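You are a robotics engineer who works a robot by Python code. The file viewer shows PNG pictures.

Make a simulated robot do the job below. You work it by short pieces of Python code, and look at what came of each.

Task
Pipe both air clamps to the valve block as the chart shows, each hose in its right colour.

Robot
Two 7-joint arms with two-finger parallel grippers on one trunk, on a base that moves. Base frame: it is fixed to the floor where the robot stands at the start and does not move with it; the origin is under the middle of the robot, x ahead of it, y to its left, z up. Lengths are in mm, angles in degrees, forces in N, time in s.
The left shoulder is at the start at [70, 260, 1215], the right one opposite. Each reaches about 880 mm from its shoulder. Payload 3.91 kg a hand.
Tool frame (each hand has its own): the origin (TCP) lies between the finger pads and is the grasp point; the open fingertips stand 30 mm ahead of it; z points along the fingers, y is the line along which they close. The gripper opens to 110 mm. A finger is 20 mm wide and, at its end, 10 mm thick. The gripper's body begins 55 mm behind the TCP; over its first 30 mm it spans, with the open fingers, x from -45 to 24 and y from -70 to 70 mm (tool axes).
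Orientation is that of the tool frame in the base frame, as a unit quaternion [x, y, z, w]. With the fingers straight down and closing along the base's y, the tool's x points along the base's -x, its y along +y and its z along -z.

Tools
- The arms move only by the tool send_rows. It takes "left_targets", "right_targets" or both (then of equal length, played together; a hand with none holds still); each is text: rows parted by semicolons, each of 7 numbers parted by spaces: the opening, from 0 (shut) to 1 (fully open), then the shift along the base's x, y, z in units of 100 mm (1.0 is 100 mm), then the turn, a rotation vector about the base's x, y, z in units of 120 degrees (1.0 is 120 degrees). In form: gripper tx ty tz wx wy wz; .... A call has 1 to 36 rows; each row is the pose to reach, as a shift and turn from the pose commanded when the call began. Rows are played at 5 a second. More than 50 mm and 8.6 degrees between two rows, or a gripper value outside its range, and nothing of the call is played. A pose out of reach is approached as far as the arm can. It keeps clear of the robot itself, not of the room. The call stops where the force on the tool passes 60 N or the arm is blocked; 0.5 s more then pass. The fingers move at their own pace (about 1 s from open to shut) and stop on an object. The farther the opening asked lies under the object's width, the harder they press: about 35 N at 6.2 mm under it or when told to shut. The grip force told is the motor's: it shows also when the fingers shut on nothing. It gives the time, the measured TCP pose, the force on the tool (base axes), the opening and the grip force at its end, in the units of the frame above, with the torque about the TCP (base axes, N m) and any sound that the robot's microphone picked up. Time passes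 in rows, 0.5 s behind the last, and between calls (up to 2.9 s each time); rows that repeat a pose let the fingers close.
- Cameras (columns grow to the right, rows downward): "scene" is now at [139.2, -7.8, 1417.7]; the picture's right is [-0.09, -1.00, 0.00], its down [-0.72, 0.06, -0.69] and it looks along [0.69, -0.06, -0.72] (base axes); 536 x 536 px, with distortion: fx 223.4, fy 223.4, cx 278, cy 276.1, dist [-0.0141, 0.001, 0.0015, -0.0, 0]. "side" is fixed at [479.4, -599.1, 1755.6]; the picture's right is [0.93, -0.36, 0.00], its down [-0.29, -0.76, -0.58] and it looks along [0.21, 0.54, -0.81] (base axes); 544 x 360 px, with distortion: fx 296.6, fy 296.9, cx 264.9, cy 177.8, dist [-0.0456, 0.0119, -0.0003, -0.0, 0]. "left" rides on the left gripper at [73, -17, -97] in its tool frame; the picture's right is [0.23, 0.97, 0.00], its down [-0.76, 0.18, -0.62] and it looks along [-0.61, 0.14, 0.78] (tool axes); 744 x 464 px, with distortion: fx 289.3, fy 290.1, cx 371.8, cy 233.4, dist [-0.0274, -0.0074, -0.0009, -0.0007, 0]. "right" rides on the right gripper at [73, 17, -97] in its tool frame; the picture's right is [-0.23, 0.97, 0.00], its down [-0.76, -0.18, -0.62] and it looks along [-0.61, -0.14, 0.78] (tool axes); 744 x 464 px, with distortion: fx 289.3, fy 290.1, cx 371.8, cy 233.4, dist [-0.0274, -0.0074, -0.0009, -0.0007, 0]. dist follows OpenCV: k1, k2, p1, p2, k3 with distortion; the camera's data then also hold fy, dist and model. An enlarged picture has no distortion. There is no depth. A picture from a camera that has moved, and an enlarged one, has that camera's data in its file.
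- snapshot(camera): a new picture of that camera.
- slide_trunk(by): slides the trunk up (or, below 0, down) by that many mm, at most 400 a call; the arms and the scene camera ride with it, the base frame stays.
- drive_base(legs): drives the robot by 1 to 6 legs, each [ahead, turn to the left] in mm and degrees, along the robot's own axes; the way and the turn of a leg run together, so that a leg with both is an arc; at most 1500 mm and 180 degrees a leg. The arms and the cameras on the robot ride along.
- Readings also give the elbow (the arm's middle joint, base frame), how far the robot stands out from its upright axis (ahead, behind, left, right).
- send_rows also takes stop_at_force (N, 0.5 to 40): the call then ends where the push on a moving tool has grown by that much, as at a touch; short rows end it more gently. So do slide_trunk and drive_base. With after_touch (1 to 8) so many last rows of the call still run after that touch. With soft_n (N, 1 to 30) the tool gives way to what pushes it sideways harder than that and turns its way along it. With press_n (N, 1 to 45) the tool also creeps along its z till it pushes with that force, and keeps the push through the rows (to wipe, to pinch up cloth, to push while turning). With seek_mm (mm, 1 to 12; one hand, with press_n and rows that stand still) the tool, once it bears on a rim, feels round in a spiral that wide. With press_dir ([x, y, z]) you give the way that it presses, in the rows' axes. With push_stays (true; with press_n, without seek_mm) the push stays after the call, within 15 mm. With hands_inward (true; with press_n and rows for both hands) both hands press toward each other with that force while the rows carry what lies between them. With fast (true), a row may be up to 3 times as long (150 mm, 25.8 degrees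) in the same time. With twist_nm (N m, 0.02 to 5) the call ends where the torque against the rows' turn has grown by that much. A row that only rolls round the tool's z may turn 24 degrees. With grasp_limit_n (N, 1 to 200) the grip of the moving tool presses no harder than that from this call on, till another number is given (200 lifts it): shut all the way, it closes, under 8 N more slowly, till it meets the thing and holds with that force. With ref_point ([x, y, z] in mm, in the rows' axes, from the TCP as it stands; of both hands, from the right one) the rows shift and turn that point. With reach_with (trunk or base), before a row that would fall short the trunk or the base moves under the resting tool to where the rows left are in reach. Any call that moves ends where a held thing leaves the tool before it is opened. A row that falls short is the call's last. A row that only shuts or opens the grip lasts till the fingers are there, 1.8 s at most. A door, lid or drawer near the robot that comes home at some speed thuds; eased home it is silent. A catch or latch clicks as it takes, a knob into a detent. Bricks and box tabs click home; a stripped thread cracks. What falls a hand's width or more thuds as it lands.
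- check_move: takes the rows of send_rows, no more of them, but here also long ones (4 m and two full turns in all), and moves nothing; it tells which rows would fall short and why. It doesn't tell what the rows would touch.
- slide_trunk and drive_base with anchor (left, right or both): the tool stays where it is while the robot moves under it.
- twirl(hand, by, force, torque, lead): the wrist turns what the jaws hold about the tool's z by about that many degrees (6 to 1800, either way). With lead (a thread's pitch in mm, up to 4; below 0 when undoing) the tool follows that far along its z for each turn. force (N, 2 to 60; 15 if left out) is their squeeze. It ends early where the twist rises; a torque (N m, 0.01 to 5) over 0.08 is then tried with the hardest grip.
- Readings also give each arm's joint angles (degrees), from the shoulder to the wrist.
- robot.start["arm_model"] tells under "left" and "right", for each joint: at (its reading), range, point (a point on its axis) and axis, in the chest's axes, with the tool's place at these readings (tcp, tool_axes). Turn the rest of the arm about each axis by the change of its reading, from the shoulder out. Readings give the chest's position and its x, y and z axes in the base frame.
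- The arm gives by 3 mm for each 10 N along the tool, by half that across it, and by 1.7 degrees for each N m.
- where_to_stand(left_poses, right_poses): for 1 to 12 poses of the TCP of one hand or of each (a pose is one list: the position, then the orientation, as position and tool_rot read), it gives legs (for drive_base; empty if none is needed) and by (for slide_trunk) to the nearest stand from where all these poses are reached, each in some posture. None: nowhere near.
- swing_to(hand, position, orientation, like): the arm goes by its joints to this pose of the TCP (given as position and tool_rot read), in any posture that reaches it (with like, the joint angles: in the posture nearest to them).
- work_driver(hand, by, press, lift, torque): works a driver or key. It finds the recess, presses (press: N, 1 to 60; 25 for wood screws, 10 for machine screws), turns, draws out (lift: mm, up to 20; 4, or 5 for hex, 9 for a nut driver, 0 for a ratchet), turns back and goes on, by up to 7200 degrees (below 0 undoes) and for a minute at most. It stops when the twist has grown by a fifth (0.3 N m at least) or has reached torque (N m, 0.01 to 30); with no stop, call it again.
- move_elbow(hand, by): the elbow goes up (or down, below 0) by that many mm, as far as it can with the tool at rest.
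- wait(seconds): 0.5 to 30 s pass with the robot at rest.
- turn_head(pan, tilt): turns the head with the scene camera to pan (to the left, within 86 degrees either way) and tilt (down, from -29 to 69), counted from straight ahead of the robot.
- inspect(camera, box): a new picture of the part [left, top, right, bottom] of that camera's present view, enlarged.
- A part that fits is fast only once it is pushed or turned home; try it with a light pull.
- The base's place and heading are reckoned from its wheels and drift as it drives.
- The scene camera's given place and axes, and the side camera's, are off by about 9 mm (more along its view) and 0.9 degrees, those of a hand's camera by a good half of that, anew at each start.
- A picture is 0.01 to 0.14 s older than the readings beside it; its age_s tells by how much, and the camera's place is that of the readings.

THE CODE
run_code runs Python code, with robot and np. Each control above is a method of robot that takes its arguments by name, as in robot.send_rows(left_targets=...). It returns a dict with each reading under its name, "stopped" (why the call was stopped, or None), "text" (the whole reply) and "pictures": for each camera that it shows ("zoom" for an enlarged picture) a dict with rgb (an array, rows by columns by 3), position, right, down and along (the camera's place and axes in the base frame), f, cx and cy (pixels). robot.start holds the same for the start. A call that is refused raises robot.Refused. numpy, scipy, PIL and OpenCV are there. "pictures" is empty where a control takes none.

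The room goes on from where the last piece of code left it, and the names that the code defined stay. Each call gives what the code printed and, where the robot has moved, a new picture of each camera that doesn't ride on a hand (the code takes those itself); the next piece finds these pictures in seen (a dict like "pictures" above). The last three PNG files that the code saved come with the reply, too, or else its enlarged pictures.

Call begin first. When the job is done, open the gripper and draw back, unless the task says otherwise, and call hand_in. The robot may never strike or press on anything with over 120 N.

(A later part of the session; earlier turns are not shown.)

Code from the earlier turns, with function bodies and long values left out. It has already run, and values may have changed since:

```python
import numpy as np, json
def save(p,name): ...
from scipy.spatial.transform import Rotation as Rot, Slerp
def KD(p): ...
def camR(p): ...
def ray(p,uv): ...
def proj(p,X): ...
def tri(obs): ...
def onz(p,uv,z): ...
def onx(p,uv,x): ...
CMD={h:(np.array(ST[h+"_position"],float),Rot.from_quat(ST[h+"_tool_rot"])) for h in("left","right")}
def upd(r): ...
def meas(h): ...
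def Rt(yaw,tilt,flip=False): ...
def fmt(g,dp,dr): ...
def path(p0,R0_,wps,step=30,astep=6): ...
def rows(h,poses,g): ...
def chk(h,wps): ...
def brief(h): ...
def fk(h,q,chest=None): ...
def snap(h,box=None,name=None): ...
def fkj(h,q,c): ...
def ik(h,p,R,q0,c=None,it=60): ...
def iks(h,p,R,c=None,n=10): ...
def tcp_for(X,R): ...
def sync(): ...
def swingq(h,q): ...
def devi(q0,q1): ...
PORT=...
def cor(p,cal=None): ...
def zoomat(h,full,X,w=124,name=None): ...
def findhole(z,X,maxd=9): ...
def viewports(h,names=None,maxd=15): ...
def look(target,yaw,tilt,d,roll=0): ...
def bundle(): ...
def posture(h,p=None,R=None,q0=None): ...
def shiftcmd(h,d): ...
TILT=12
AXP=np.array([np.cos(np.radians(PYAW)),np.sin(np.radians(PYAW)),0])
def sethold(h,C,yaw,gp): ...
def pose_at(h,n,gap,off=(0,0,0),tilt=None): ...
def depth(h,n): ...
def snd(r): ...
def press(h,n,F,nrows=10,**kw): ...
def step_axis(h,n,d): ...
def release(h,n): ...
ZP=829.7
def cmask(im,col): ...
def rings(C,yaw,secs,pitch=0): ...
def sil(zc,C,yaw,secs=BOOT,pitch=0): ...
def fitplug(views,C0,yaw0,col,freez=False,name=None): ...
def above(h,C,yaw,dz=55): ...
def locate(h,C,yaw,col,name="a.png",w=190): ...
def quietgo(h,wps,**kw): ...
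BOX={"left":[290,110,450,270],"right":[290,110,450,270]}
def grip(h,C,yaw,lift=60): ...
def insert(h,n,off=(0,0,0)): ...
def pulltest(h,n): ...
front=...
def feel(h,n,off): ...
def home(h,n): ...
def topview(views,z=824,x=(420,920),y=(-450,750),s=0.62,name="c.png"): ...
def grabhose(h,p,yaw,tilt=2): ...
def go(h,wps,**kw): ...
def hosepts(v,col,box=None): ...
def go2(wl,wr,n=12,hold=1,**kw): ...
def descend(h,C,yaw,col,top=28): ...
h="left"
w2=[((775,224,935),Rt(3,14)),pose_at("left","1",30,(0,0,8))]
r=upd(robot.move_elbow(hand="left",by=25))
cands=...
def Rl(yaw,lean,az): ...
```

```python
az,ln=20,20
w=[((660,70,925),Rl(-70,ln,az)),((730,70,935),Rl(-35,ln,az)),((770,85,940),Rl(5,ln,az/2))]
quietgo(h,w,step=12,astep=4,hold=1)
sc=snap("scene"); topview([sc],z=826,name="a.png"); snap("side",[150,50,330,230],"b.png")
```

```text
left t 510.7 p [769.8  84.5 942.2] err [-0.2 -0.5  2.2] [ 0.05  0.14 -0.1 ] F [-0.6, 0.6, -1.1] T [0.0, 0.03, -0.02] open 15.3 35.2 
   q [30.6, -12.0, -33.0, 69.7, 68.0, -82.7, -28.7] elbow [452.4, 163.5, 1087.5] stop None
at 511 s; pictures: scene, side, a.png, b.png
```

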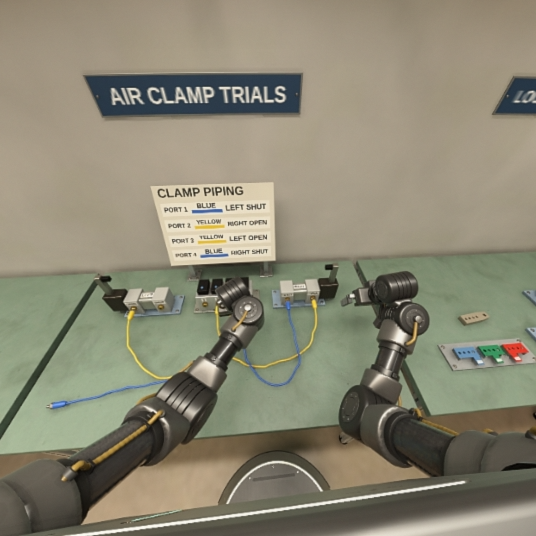

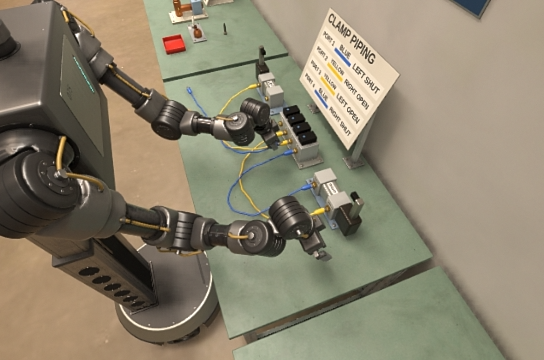

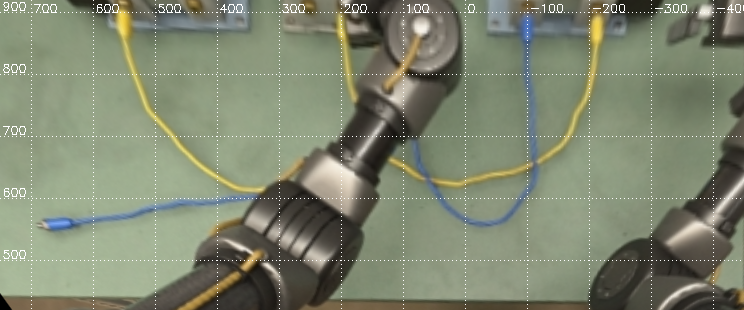

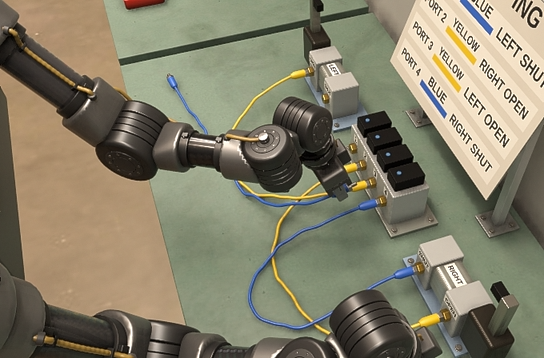

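```python
w=[((765,130,945),Rl(35,18,15)),((765,190,935),Rl(35,16,15))]
r=chk("left",w)
if "every row" in r["text"]: quietgo(h,w,step=10,astep=4,hold=1)
sc=snap("scene"); topview([sc],z=826,y=(-350,850),name="a.png"); snap("side",[150,50,330,230],"b.png")
```

```text
every row is in reach
left t 514.1 p [764.5 190.2 935.9] err [-0.5  0.2  0.9] [ 0.18 -0.06 -0.19] F [0.3, -0.4, -0.7] T [0.01, -0.01, 0.0] open 15.3 35.8 
   q [28.9, -0.6, -29.4, 77.3, 63.7, -92.5, -0.8] elbow [450.2, 243.2, 1073.3] stop None
at 514 s; pictures: scene, side, a.png, b.png
```

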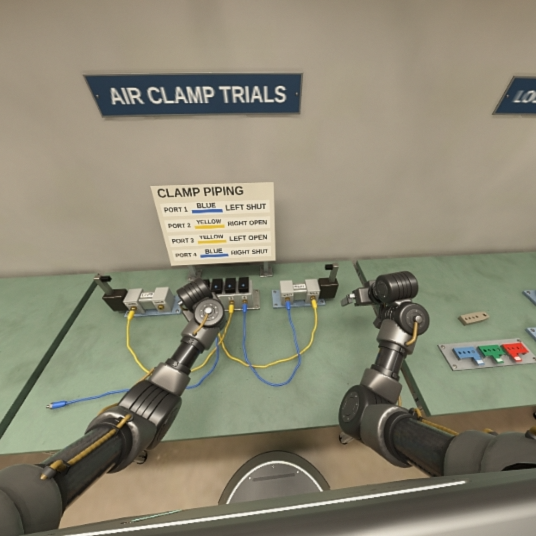

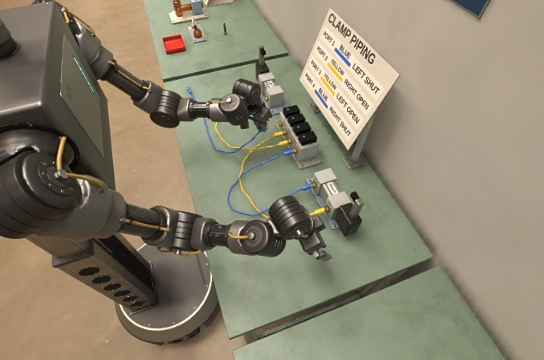

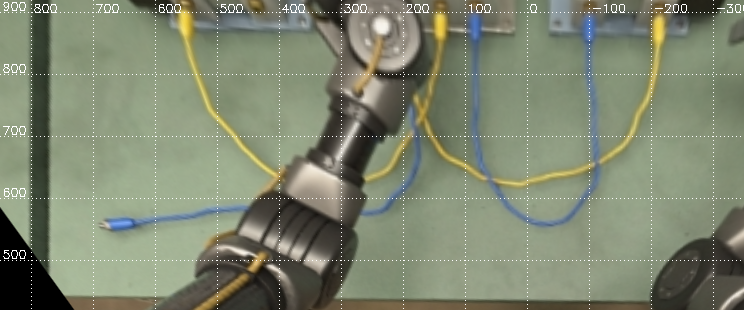

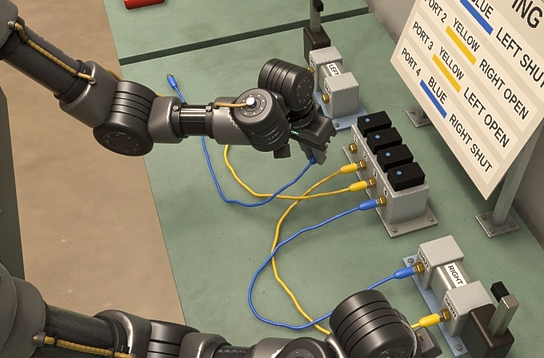

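```python
w=[((780,224,925),Rt(8,14)),pose_at("left","1",25,(0,0,6))]
r=chk("left",path(*CMD["left"],w+[pose_at("left","1",-14)],step=10,astep=4))
if "every row" in r["text"]:
    quietgo(h,w,step=10,astep=4)
    front("left","1",12,(0,0,1.0))
snap("side",[150,50,330,230],"b.png")
```

```text
every row is in reach
left t 516.5 p [797.2 224.2 904.5] err [ 0.13 -0.57  2.17] [ 0.01 -0.06  0.05] F [-0.8, 0.2, -0.6] T [-0.02, 0.0, 0.01] open 15.3 35.2 
   q [29.9, -5.2, -6.3, 67.9, 34.7, -85.1, -28.1] elbow [458.3, 221.7, 1078.2] stop None
left t 517.8 p [809.8 225.  900.2] err [-0.27  0.5   2.87] [ 0.   -0.17  0.05] F [-0.9, 0.0, -0.3] T [-0.01, 0.03, -0.02] open 15.3 34.6 
   q [31.9, -6.1, -4.0, 63.5, 32.9, -82.4, -27.9] elbow [467.3, 220.4, 1089.7] stop None
depth [-12.21   0.53   3.99]
at 518 s; pictures: scene, side, a.png, b.png
```

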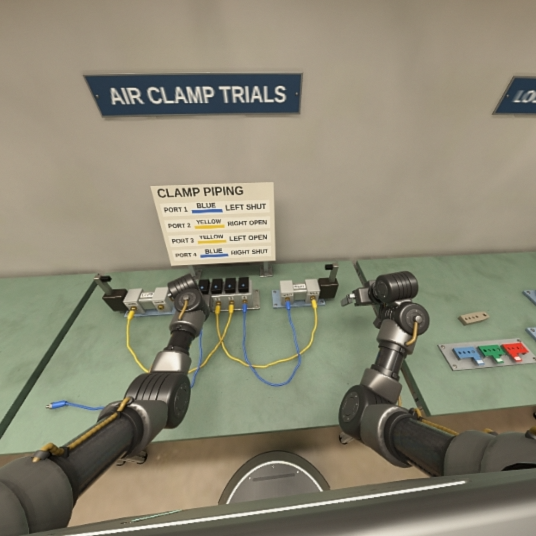

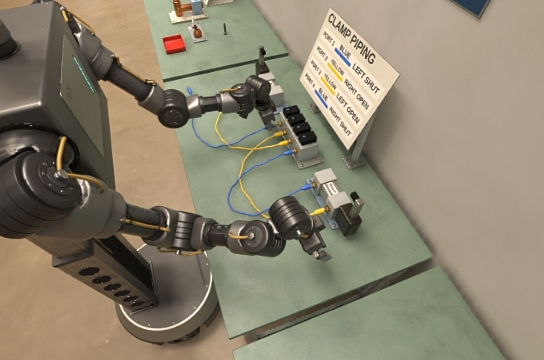

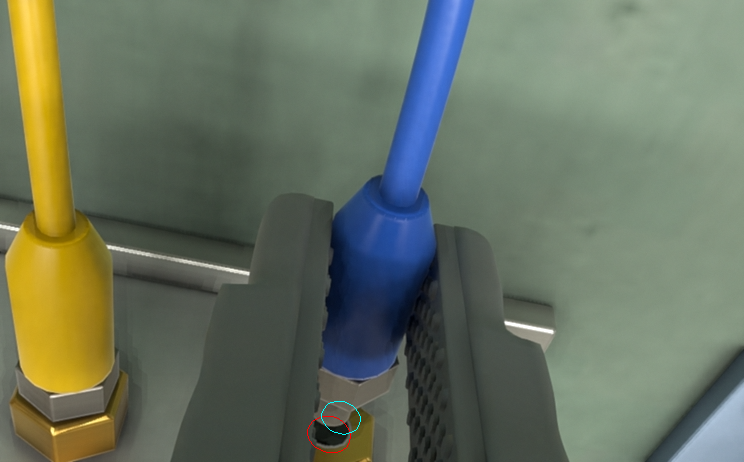

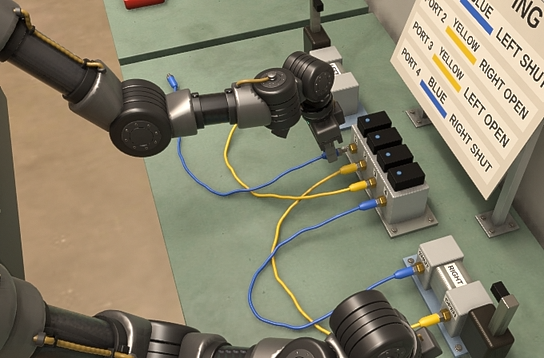

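```python
d=feel("left","1",(0,0.6,-0.2))
```

```text
left t 518.7 p [815.9 223.4 897.9] err [-0.17 -1.58  1.77] [-0.01 -0.29  0.16] F [0.2, -1.5, -0.3] T [-0.03, 0.01, -0.02] open 15.3 34.8 
   q [33.2, -6.4, -3.0, 61.1, 32.0, -81.1, -27.6] elbow [473.7, 217.4, 1095.1] stop None
left t 521.0 p [821.9 224.2 898.2] err [0. 0. 0.] [0. 0. 0.] F [1.4, -0.1, -0.6] T [0.06, 0.0, 0.01] open 15.3 35.1 
   q [34.4, -6.6, -2.0, 58.8, 31.1, -80.1, -27.4] elbow [479.0, 215.8, 1101.0] stop stopped in row 9 (left hand): the force on the tool changed by as much as was asked; the commanded pose now lies on the row's line, as far along as the tool got
  >> stopped in row 9 (left hand): the force on the tool changed by as much as was asked; the commanded pose now lies on the row's line, as far along as the tool got
first touch depth [-0.14 -0.02  1.91]
at 521 s; pictures: scene, side, a.png
```

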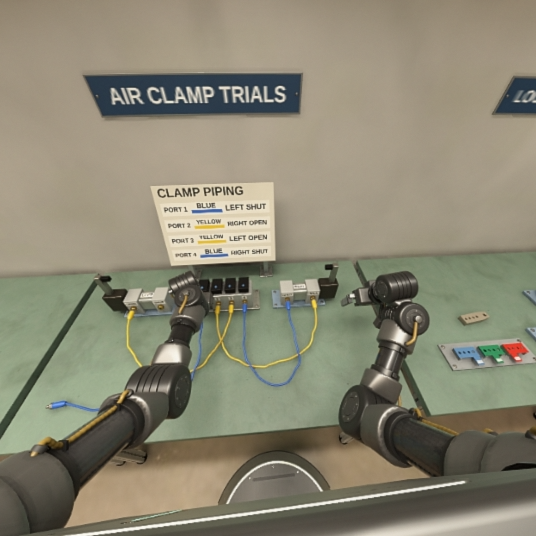

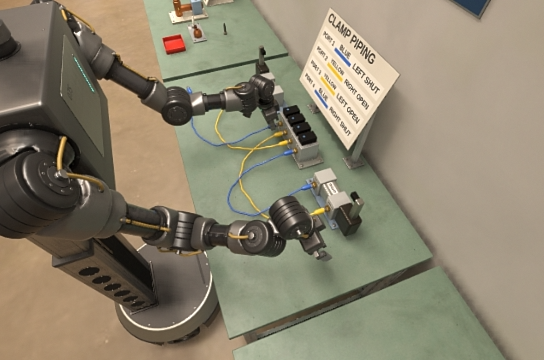

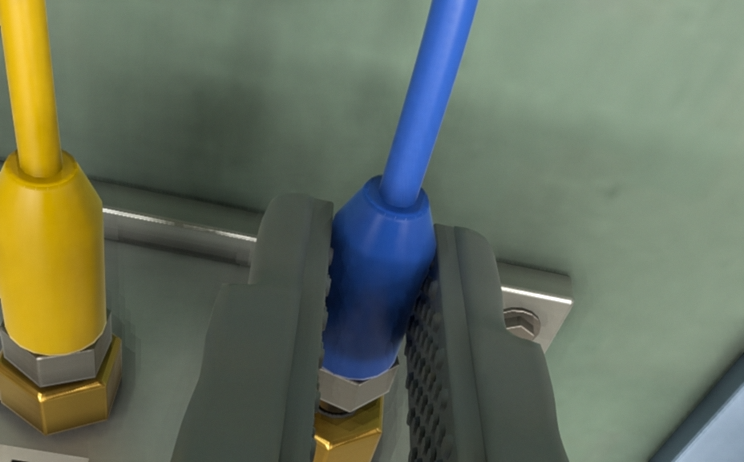

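```python
ok=home("left","1")
```

```text
left t 523.6 p [831.6 224.5 898.2] err [0. 0. 0.] [0. 0. 0.] F [-19.6, 0.1, 5.6] T [0.02, 0.29, -0.01] open 15.3 35.6 
   q [37.5, -6.9, -0.5, 53.1, 29.5, -78.5, -26.4] elbow [496.8, 213.0, 1111.5] stop None
  >> heard: snap
depth [9.19 0.5  1.3 ]
left t 524.8 p [831.8 224.5 898.4] err [0. 0. 0.] [0. 0. 0.] F [-26.1, 1.0, 6.5] T [0.03, 0.45, 0.02] open 15.1 35.2 
   q [37.9, -6.9, -0.5, 52.5, 29.5, -78.6, -26.2] elbow [496.4, 213.8, 1116.7] stop None
depth [9.24 0.69 1.27]
snap True travel 9.385379962931625
step -3.0 F [-17.1, -0.3, 5.2] depth [9.24 0.64 1.23] None
step -3.0 F [-10.2, -0.5, 2.4] depth [9.23 0.55 1.28] None
step -3.0 F [-4.3, -1.1, 0.4] depth [9.12 0.52 1.23] None
step -1.5 F [0.6, -2.0, 0.3] depth [9.15 0.55 1.25] None
step -1.5 F [1.8, -1.8, 0.1] depth [6.7  0.47 0.13] None
step -1.0 F [3.9, -1.8, 0.1] depth [6.74 0.52 0.26] None
step -1.0 F [6.6, -1.2, -1.3] depth [6.74 0.4  0.16] None
holds False
at 531 s; pictures: scene, side, a.png, b.png
```

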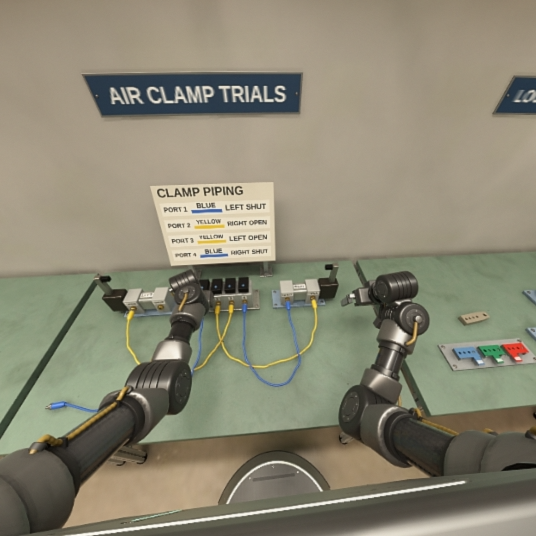

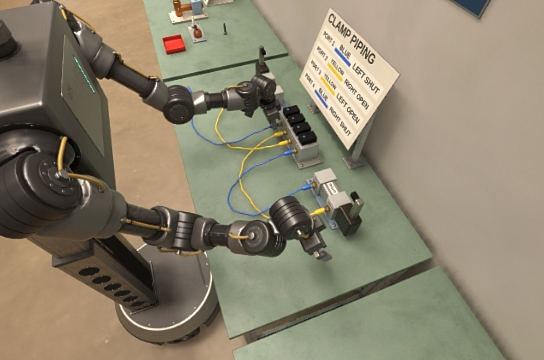

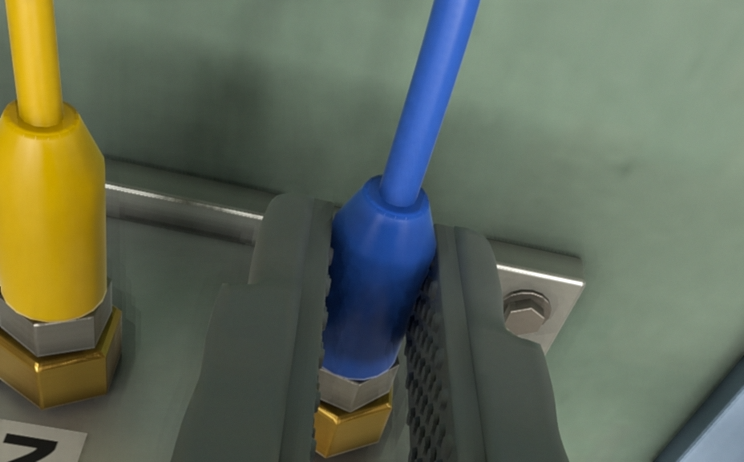

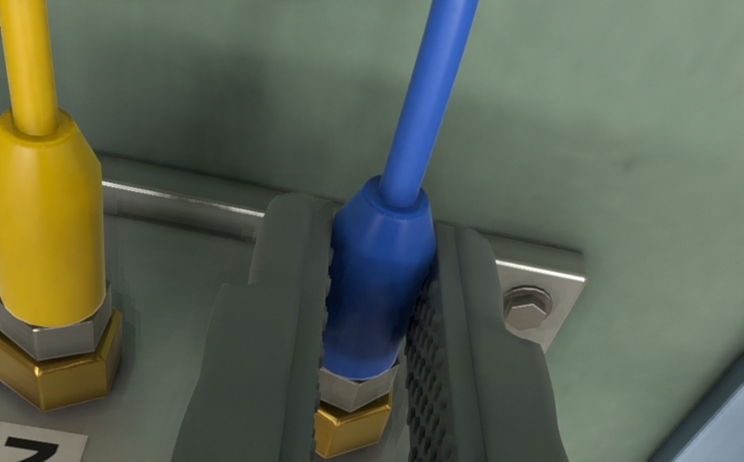

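```python
release("left","1")
quietgo("left",[((750,215,960),Rt(0,25))],g=1.0,hold=3)
f=snap("left"); zoomat("left",f,PORT["1"]-15*AXP+[0,-25,0],200,"c.png")
sc=snap("scene"); Xs=onz(sc,(58,405),ZP)+[0,-15,0]; print(Xs)
w=[((700,480,950),Rt(45,22)),above("left",Xs,100,50)]
r=chk("left",path(*CMD["left"],w+[above("left",Xs,100,0)],step=30,astep=7))
if "every row" in r["text"]:
    quietgo("left",w,g=0.36,hold=3)
    C,yaw,f=locate("left",Xs,100,"b",w=220); save(f,"b.png")
```

```text
step 1.5 F [5.3, -0.5, 0.1] depth [6.69 0.45 0.19] None
left t 534.0 p [828.9 224.7 897.5] err [0.2 0.1 1.1] [0. 0. 0.] F [0.5, 0.3, 0.1] T [0.0, 0.03, 0.02] open 28.2 0.0 
   q [35.7, -6.8, -1.2, 56.8, 30.1, -79.0, -27.0] elbow [485.9, 214.7, 1103.5] stop None
left t 535.3 p [819.9 225.7 926.3] err [-0.8  1.1 -0.1] [0. 0. 0.] F [0.1, 0.1, -0.3] T [0.01, 0.04, 0.0] open 28.2 0.0 
   q [34.1, -4.9, -6.0, 64.7, 33.5, -86.3, -27.2] elbow [476.4, 223.1, 1095.5] stop None
left t 536.8 p [788.7 225.1 965.1] err [-2.   0.5 -1.3] [0. 0. 0.] F [-0.2, -0.2, 0.5] T [0.0, 0.01, 0.01] open 28.2 0.0 
   q [30.6, 0.4, -15.3, 79.3, 38.0, -98.7, -24.4] elbow [458.7, 251.2, 1079.5] stop None
left t 538.0 p [751.  216.2 960.5] err [1.  1.2 0.5] [0.09 0.29 0.14] F [-0.1, -0.1, 0.3] T [-0.03, -0.01, -0.04] open 110.3 0.0 
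   q [19.0, 2.0, -19.2, 95.7, 41.7, -89.6, -22.3] elbow [393.7, 261.9, 1041.6] stop None
[556.07 636.39 829.7 ]
every row is in reach
left t 542.5 p [556.5 631.8 902.3] err [-0.43  0.32  0.3 ] [-0.4  -0.42 -0.09] F [-0.9, 0.7, 1.0] T [0.02, -0.01, -0.04] open 40.2 0.0 
   q [13.0, 25.5, 15.8, 75.4, 69.5, -99.3, 8.9] elbow [346.8, 432.1, 1066.1] stop None
plug [559.39 637.43 829.7 ] yaw 95.9 mis 0.065
at 543 s; pictures: scene, side, c.png, a.png, b.png
```

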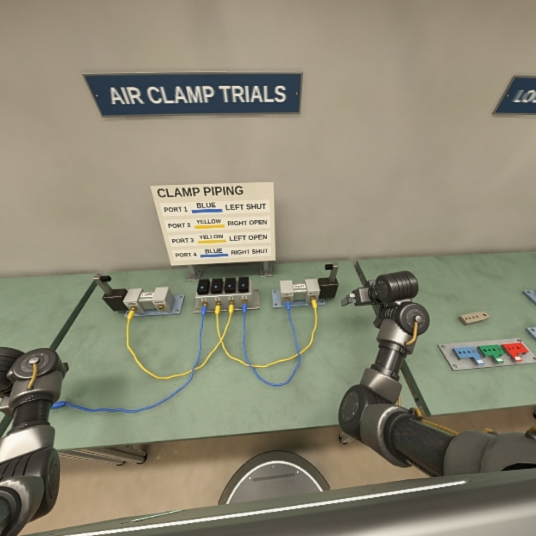

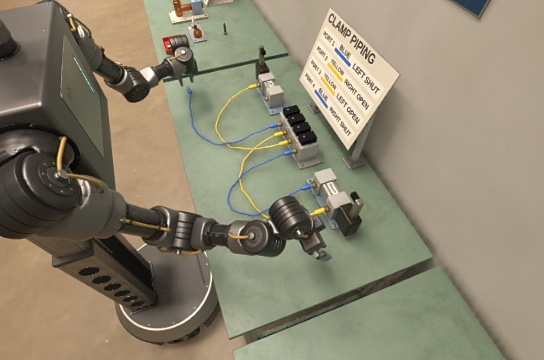

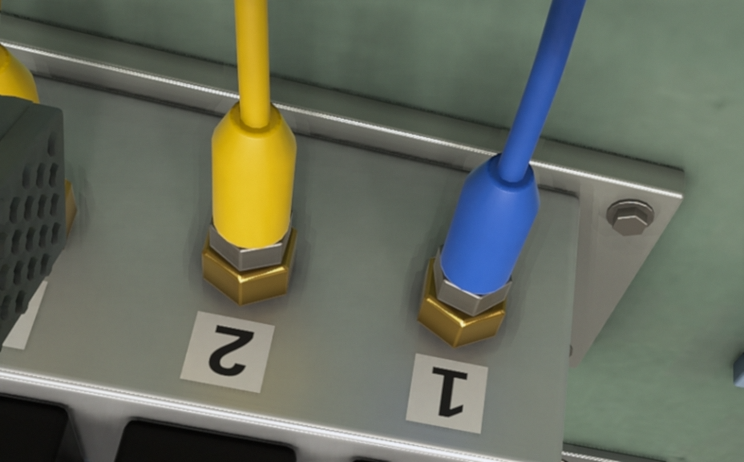

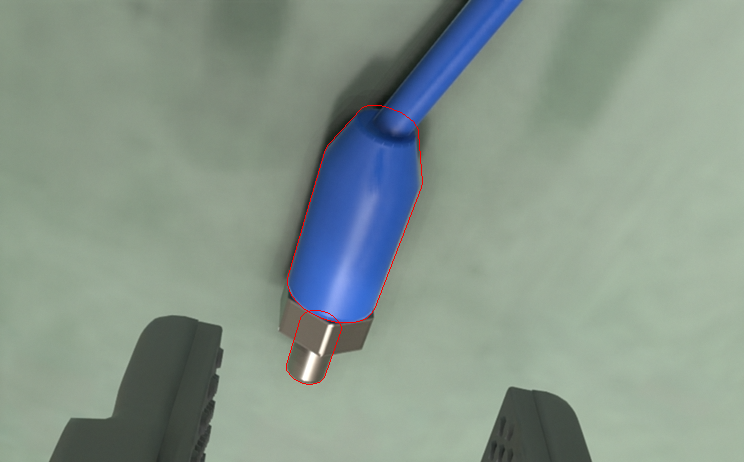

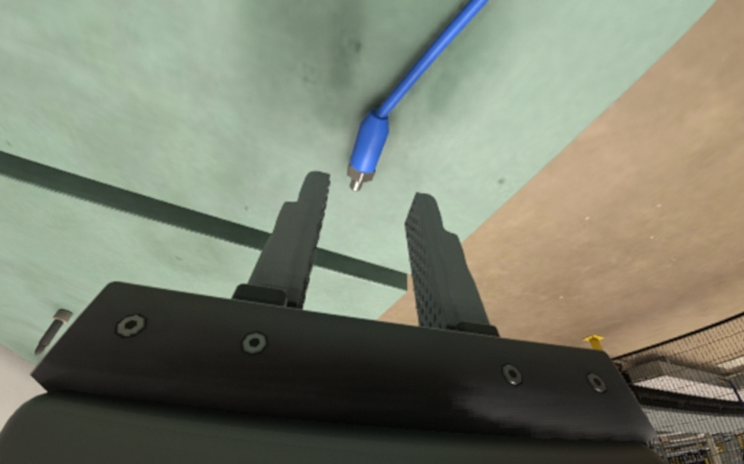

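```python
o=descend("left",C,yaw,"b")
if o and grip("left",*o,lift=55):
    w=[((690,580,945),Rt(60,18)),((760,470,945),Rt(20,16)),((780,396,925),Rt(0,TILT)),pose_at("left","Ls",25,(0,0,6))]
    r=chk("left",path(*CMD["left"],w+[pose_at("left","Ls",-14)],step=20,astep=5))
```

```text
left t 544.2 p [559.9 631.3 866.7] err [-0.   -1.16  0.7 ] [-0.12 -0.13  0.01] F [-0.3, 0.0, 0.0] T [-0.02, 0.0, 0.04] open 40.2 0.1 
   q [16.6, 18.2, 27.5, 70.4, 61.3, -86.5, 3.1] elbow [371.8, 390.5, 1058.3] stop None
plug [559.96 635.79 829.7 ] yaw 95.5 mis 0.071
left t 545.3 p [560.2 631.5 861.9] err [-0.23  0.68  1.9 ] [-0.13 -0.07 -0.19] F [-0.5, 0.9, 0.5] T [-0.02, -0.03, 0.01] open 40.2 0.0 
   q [17.0, 17.2, 29.1, 69.7, 59.8, -84.8, 2.9] elbow [371.6, 386.0, 1060.4] stop None
left t 548.5 p [559.9 631.4 850.3] err [0. 0. 0.] [0. 0. 0.] F [0.3, 0.1, 0.6] T [0.0, 0.02, 0.0] open 40.2 0.0 
   q [17.8, 16.1, 31.8, 68.2, 57.5, -82.0, 3.0] elbow [376.9, 379.7, 1055.7] stop stopped in row 13 (left hand): the force on the tool changed by as much as was asked; the commanded pose now lies on the row's line, as far along as the tool got
  >> stopped in row 13 (left hand): the force on the tool changed by as much as was asked; the commanded pose now lies on the row's line, as far along as the tool got
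touch z 850.3
left t 548.9 p [559.9 631.4 850.3] err [-0.53  0.58 -0.8 ] [-0.13 -0.07 -0.19] F [-0.6, -0.7, 0.6] T [-0.03, 0.01, 0.03] open 40.2 0.1 
   q [17.7, 16.1, 31.7, 68.2, 57.5, -82.1, 3.0] elbow [375.9, 377.8, 1056.5] stop None
left t 550.5 p [560.1 631.6 850.6] err [-0.33  0.78 -0.5 ] [ 0.03  0.09 -0.09] F [0.9, -0.2, 0.9] T [0.0, -0.02, 0.05] open 15.3 35.6 
   q [17.8, 16.1, 31.6, 68.2, 57.6, -82.1, 3.0] elbow [378.9, 381.7, 1053.8] stop None
tip in tool [-32.13   0.    29.63]
left t 551.5 p [560.1 631.4 863.3] err [-0.33  0.58  0.2 ] [ 0.03 -0.07 -0.19] F [0.2, 0.1, 0.0] T [0.02, -0.02, -0.06] open 15.3 34.4 
   q [16.8, 17.7, 28.2, 70.1, 60.5, -85.7, 2.9] elbow [372.5, 388.8, 1055.7] stop None
left t 553.0 p [560.3 631.8 908.1] err [-0.13  0.98  2.  ] [-0.14  0.09 -0.17] F [0.2, -0.1, -0.7] T [0.0, 0.03, -0.01] open 15.3 34.9 
   q [12.6, 25.6, 15.8, 76.9, 67.8, -99.6, 6.5] elbow [346.3, 428.5, 1065.7] stop None
every row is in reach
at 553 s; pictures: scene, side, a.png, b.png, c.png
```

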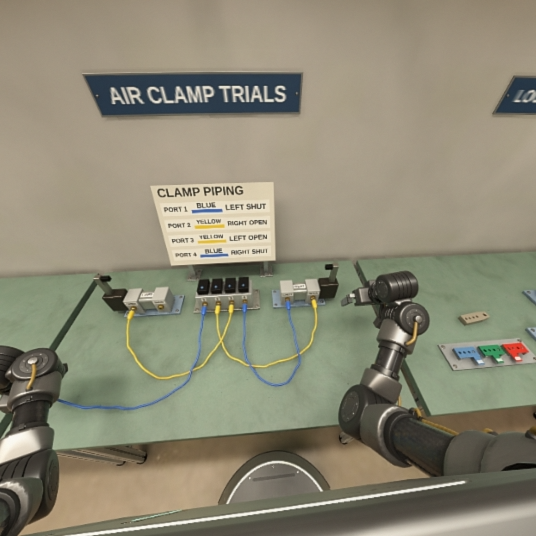

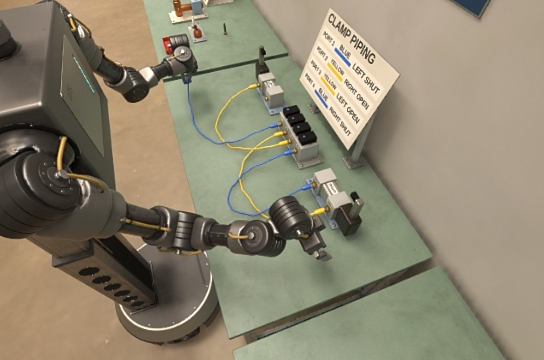

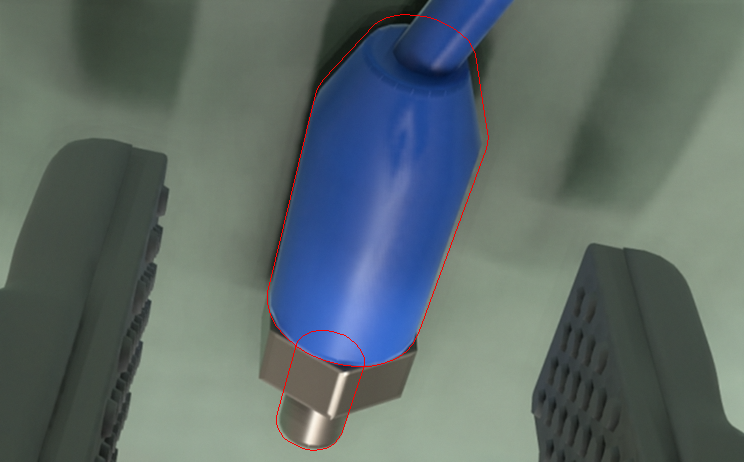

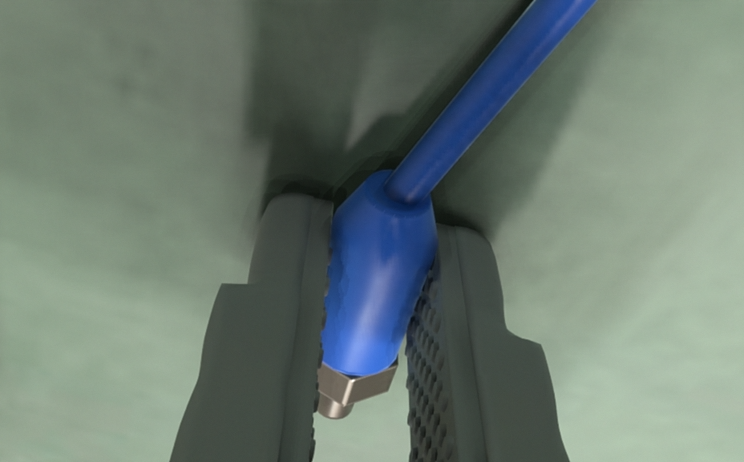

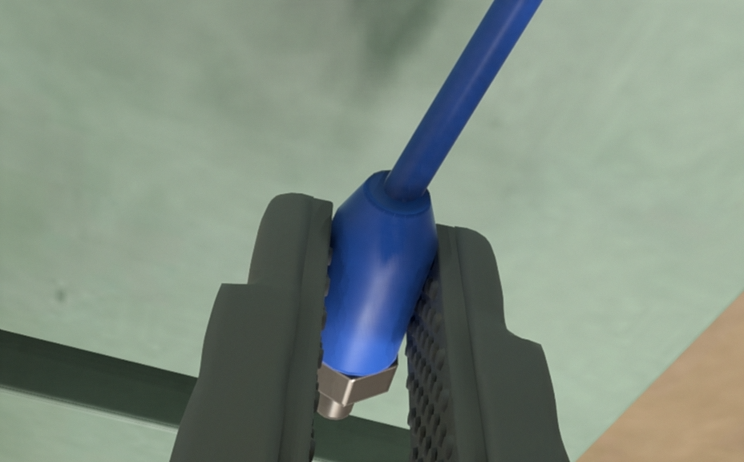

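```python
quietgo(h,w,step=12,astep=4)
front("left","Ls",12,(0,0,0.4))
snap("side",[150,50,330,230],"b.png")
```

```text
left t 560.3 p [800.3 395.6 902.1] err [ 0.17  0.71 -0.42] [-0.    0.29  0.16] F [0.7, 0.9, 0.4] T [0.03, 0.0, 0.0] open 15.4 34.9 
   q [32.9, 3.7, 15.4, 63.4, 20.0, -84.4, -36.5] elbow [471.7, 292.2, 1092.4] stop None
left t 561.6 p [814.  394.6 896.9] err [ 0.87 -0.02 -0.02] [-0.02  0.29  0.28] F [-0.3, 0.5, 0.6] T [0.02, -0.01, 0.01] open 15.4 35.4 
   q [35.2, 3.7, 16.0, 58.5, 19.2, -81.6, -36.0] elbow [483.9, 293.4, 1098.7] stop None
depth [-11.25   0.17   0.19]
at 562 s; pictures: scene, side, a.png, b.png
```

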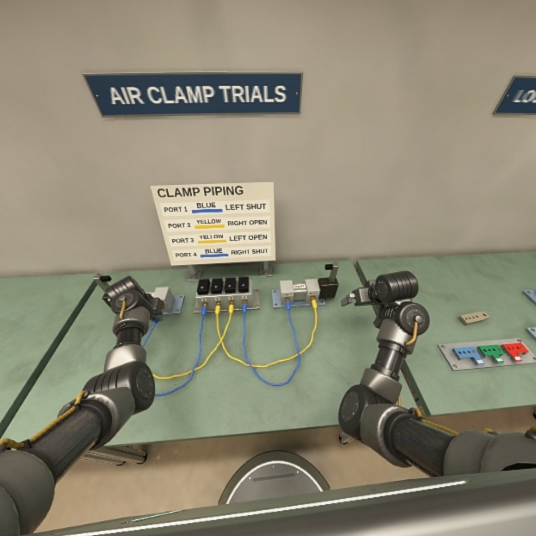

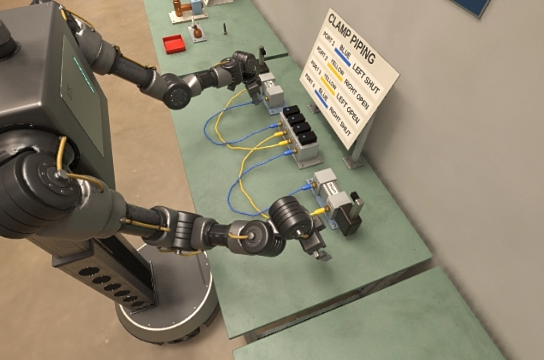

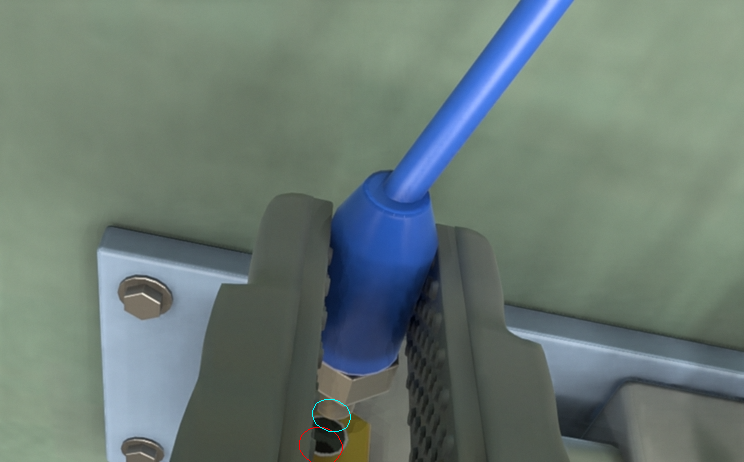

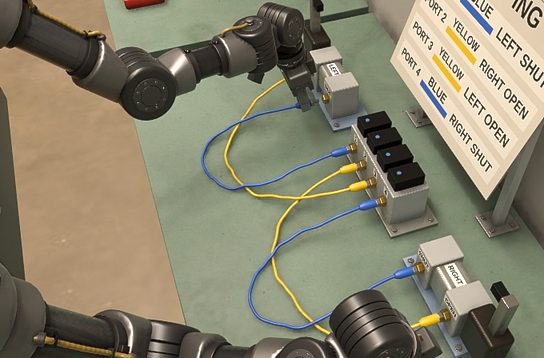

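```python
d=feel("left","Ls",(0,0,0.9))
```

```text
left t 562.6 p [820.6 394.6 896.5] err [ 1.47  0.11 -0.92] [-0.    0.29  0.16] F [0.9, -0.4, -0.2] T [-0.01, -0.02, 0.02] open 15.4 35.3 
   q [36.5, 3.8, 16.0, 56.1, 18.8, -80.4, -35.6] elbow [490.2, 292.0, 1102.3] stop None
left t 564.5 p [823.7 394.4 898.7] err [0. 0. 0.] [0. 0. 0.] F [0.3, 0.3, 0.0] T [-0.06, -0.01, -0.01] open 15.4 35.0 
   q [37.4, 3.9, 16.1, 54.7, 18.6, -79.8, -35.4] elbow [493.9, 292.0, 1108.8] stop stopped in row 7 (left hand): the force on the tool changed by as much as was asked; the commanded pose now lies on the row's line, as far along as the tool got
  >> stopped in row 7 (left hand): the force on the tool changed by as much as was asked; the commanded pose now lies on the row's line, as far along as the tool got
first touch depth [-1.5   0.11  2.06]
at 565 s; pictures: scene, side, a.png
```

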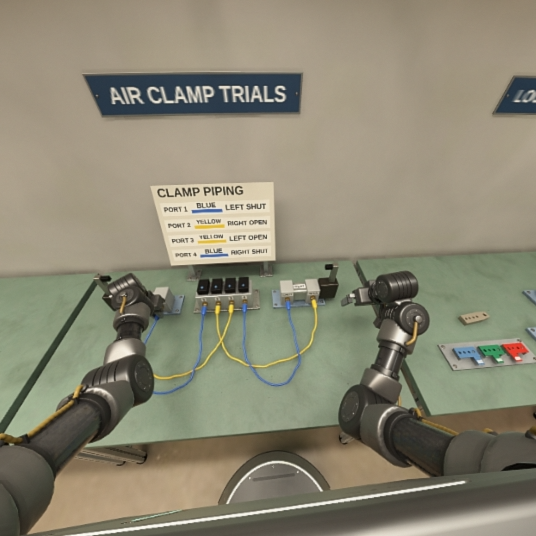

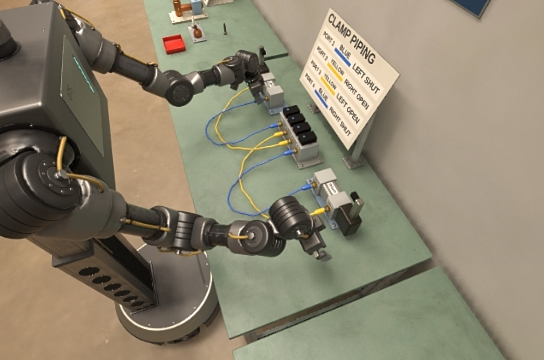

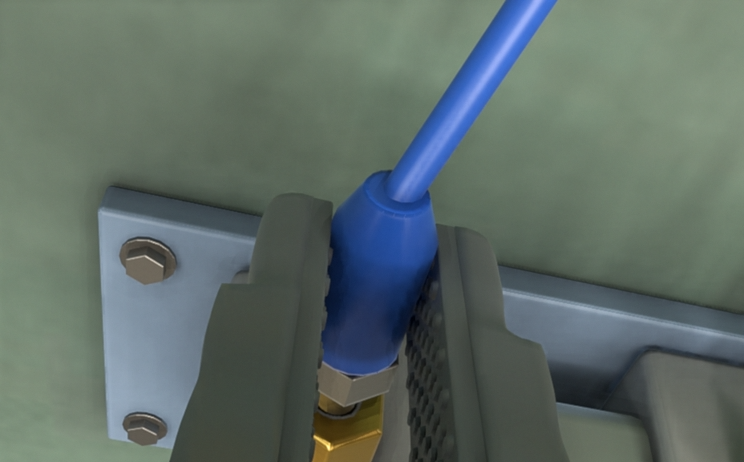

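```python
r=quietgo(h,[(CMD[h][0]+12*AXP,None)],step=0.7,stop_at_force=7); print(depth(h,"Ls"))
snap(h,BOX[h],"a.png")
```

```text
left t 567.8 p [829.  394.9 897.9] err [0. 0. 0.] [0. 0. 0.] F [-3.0, 0.2, 1.0] T [0.01, 0.05, 0.0] open 15.4 35.0 
   q [38.8, 4.2, 16.0, 52.1, 18.2, -79.2, -35.0] elbow [501.8, 296.7, 1114.2] stop stopped in row 14 (left hand): the force on the tool changed by as much as was asked; the commanded pose now lies on the row's line, as far along as the tool got
  >> stopped in row 14 (left hand): the force on the tool changed by as much as was asked; the commanded pose now lies on the row's line, as far along as the tool got
[3.61 0.73 0.96]
at 568 s; pictures: scene, side, a.png
```

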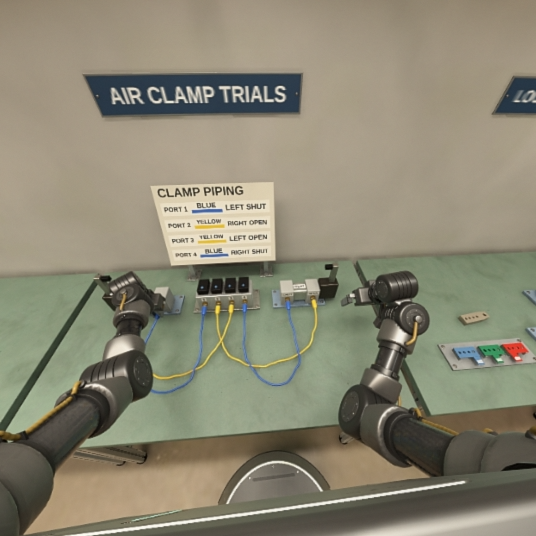

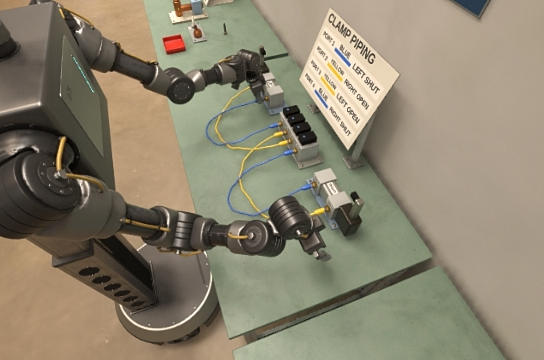

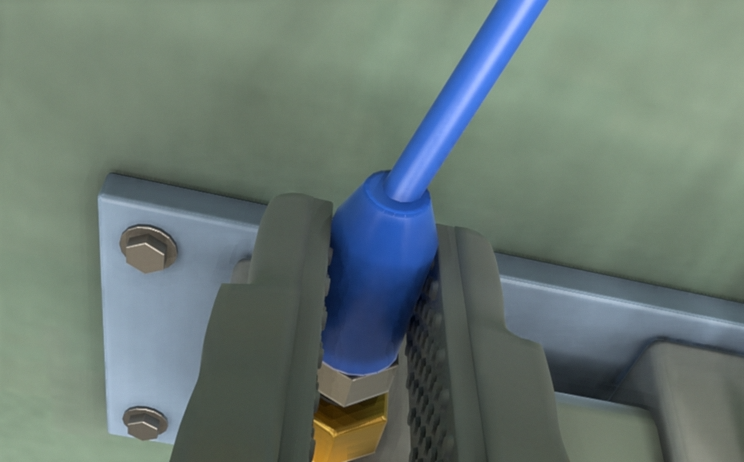

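```python
ok=home("left","Ls")
```

```text
left t 570.3 p [834.9 394.3 899.2] err [0. 0. 0.] [0. 0. 0.] F [-19.2, -0.2, 2.4] T [0.02, 0.24, -0.06] open 15.3 35.5 
   q [40.9, 4.5, 16.0, 47.9, 17.7, -77.4, -34.4] elbow [511.9, 299.9, 1125.8] stop None
  >> heard: snap
depth [9.39 0.18 2.04]
left t 571.6 p [835.1 394.3 899.3] err [0. 0. 0.] [0. 0. 0.] F [-24.8, 1.4, 2.3] T [0.02, 0.38, 0.0] open 15.3 34.8 
   q [41.3, 4.6, 15.8, 47.2, 17.7, -77.4, -34.2] elbow [513.5, 299.4, 1127.9] stop None
depth [9.49 0.26 1.99]
snap True travel 5.878903168645021
step -3.0 F [-17.5, 1.6, 3.2] depth [9.43 0.14 1.91] None
step -3.0 F [-12.1, 0.3, 0.7] depth [9.48 0.26 1.99] None
step -3.0 F [-4.7, 1.1, -0.3] depth [9.51 0.19 2.01] None
step -1.5 F [-4.0, -0.4, 0.1] depth [9.56 0.29 1.99] None
step -1.5 F [2.1, 0.1, 1.1] depth [9.59 0.32 1.32] None
step -1.0 F [4.1, -0.7, 0.4] depth [9.49 0.32 1.22] None
step -1.0 F [6.8, -0.9, -0.1] depth [9.44 0.26 1.19] None
holds True
at 578 s; pictures: scene, side, a.png, b.png
```

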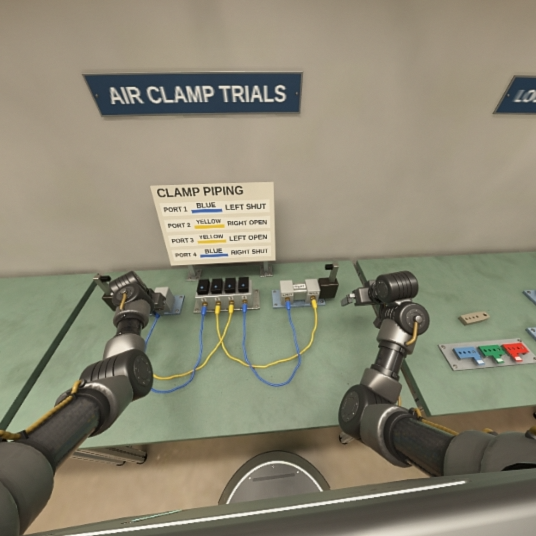

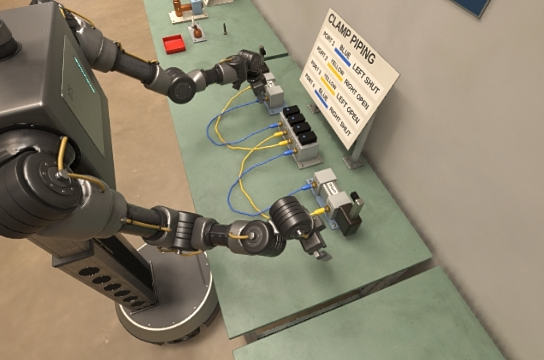

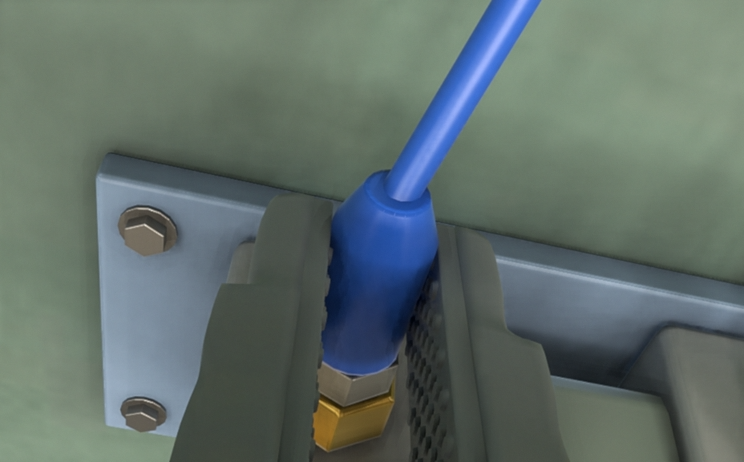

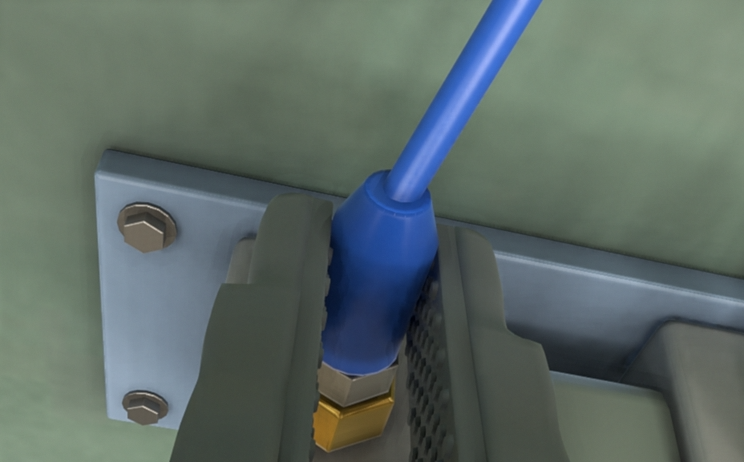

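```python
release("left","Ls")
quietgo("left",[((750,440,970),Rt(0,25))],g=1.0,hold=3)
f=snap("left"); zoomat("left",f,PORT["Ls"]-15*AXP+[0,50,0],260,"a.png")
quietgo("left",[((690,600,1090),Rt(15,38))],hold=1)
quietgo("right",[((690,-440,1090),Rt(0,38))],hold=1)
r=upd(robot.wait(seconds=3))
snap("scene",[105,180,345,420],"b.png"); snap("side",[225,65,375,235],"c.png")
```

```text
step 1.5 F [5.3, -1.4, -1.3] depth [9.49 0.27 1.22] None
left t 581.0 p [834.4 394.2 898.2] err [-0.2 -0.2  0.5] [0. 0. 0.] F [0.5, 0.0, 0.5] T [0.01, 0.01, 0.0] open 28.3 0.1 
   q [39.4, 4.2, 16.2, 51.1, 17.6, -77.9, -34.7] elbow [505.4, 293.9, 1118.9] stop None
left t 582.3 p [823.2 394.6 928.3] err [-3.4  0.2  0.6] [-0.   -0.11  0.  ] F [-0.9, -0.3, 0.6] T [0.02, 0.0, 0.02] open 28.3 0.1 
   q [36.8, 4.5, 13.6, 60.7, 19.7, -85.4, -35.0] elbow [489.5, 296.7, 1108.2] stop None
left t 583.7 p [794.8 394.4 967.2] err [-1.8  0.  -0.5] [0. 0. 0.] F [0.0, -0.1, 0.4] T [-0.03, 0.0, 0.04] open 28.3 0.0 
   q [32.3, 6.2, 9.9, 75.3, 21.8, -96.7, -34.3] elbow [468.0, 307.3, 1089.5] stop None
left t 585.1 p [747.2 441.6 970.6] err [-2.8  1.6  0.6] [-0.11  0.18 -0.02] F [-0.5, 0.5, 0.9] T [-0.02, -0.01, -0.02] open 110.2 0.0 
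   q [24.4, 0.2, 28.1, 91.4, 18.5, -91.3, -46.5] elbow [422.8, 275.8, 1055.5] stop None
left t 586.9 p [ 687.7  600.9 1090.1] err [-2.3  0.9  0.1] [-0.17  0.45 -0.21] F [-0.2, 0.1, 0.0] T [-0.02, 0.02, 0.01] open 110.2 0.2 
   q [31.7, 7.8, 48.1, 102.7, 18.5, -99.1, -53.7] elbow [454.8, 333.5, 1085.5] stop None
right t 589.4 p [ 689.3 -439.9 1088.9] err [-0.7  0.1 -1.1] [0.07 0.55 0.15] F [0.7, 0.2, -0.3] T [-0.01, -0.02, -0.03] open 109.6 0.1 
   q [26.1, -7.3, 40.7, 119.1, 7.8, -106.0, -48.8] elbow [429.9, -232.3, 1060.5] stop None
at 592 s; pictures: scene, side, a.png, b.png, c.png
```

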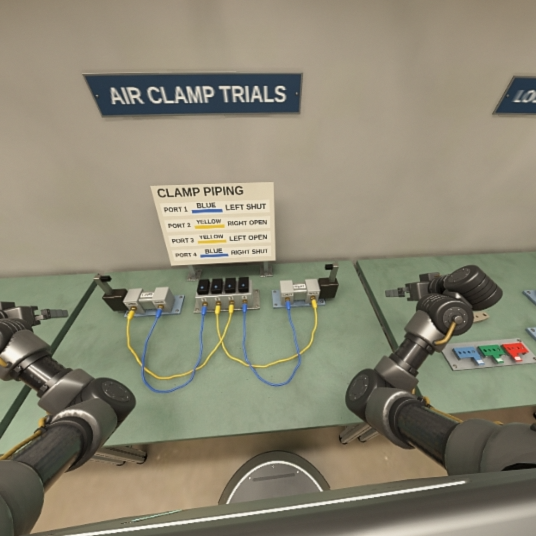

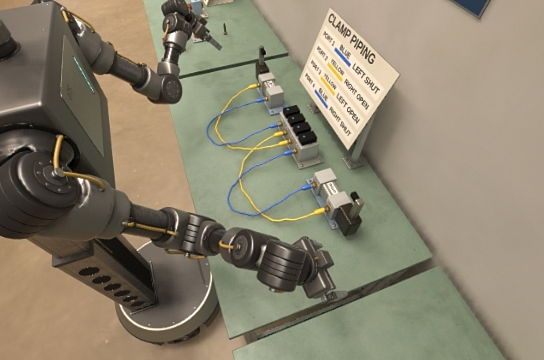

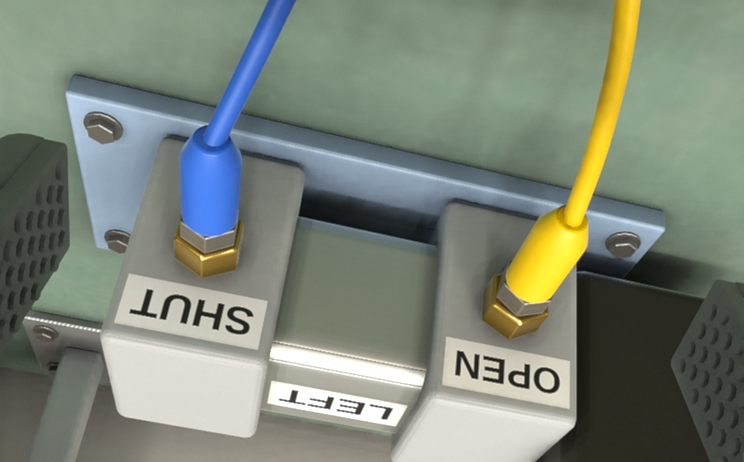

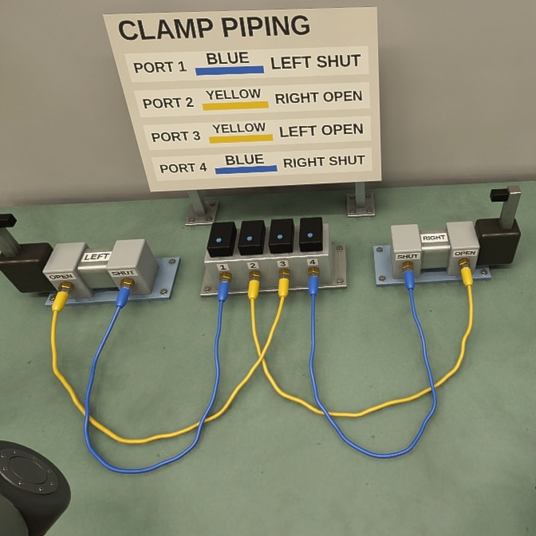

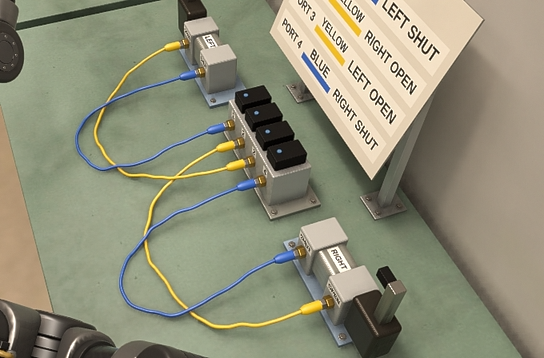

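Request:
hand_in()

```text
Handed in.
```

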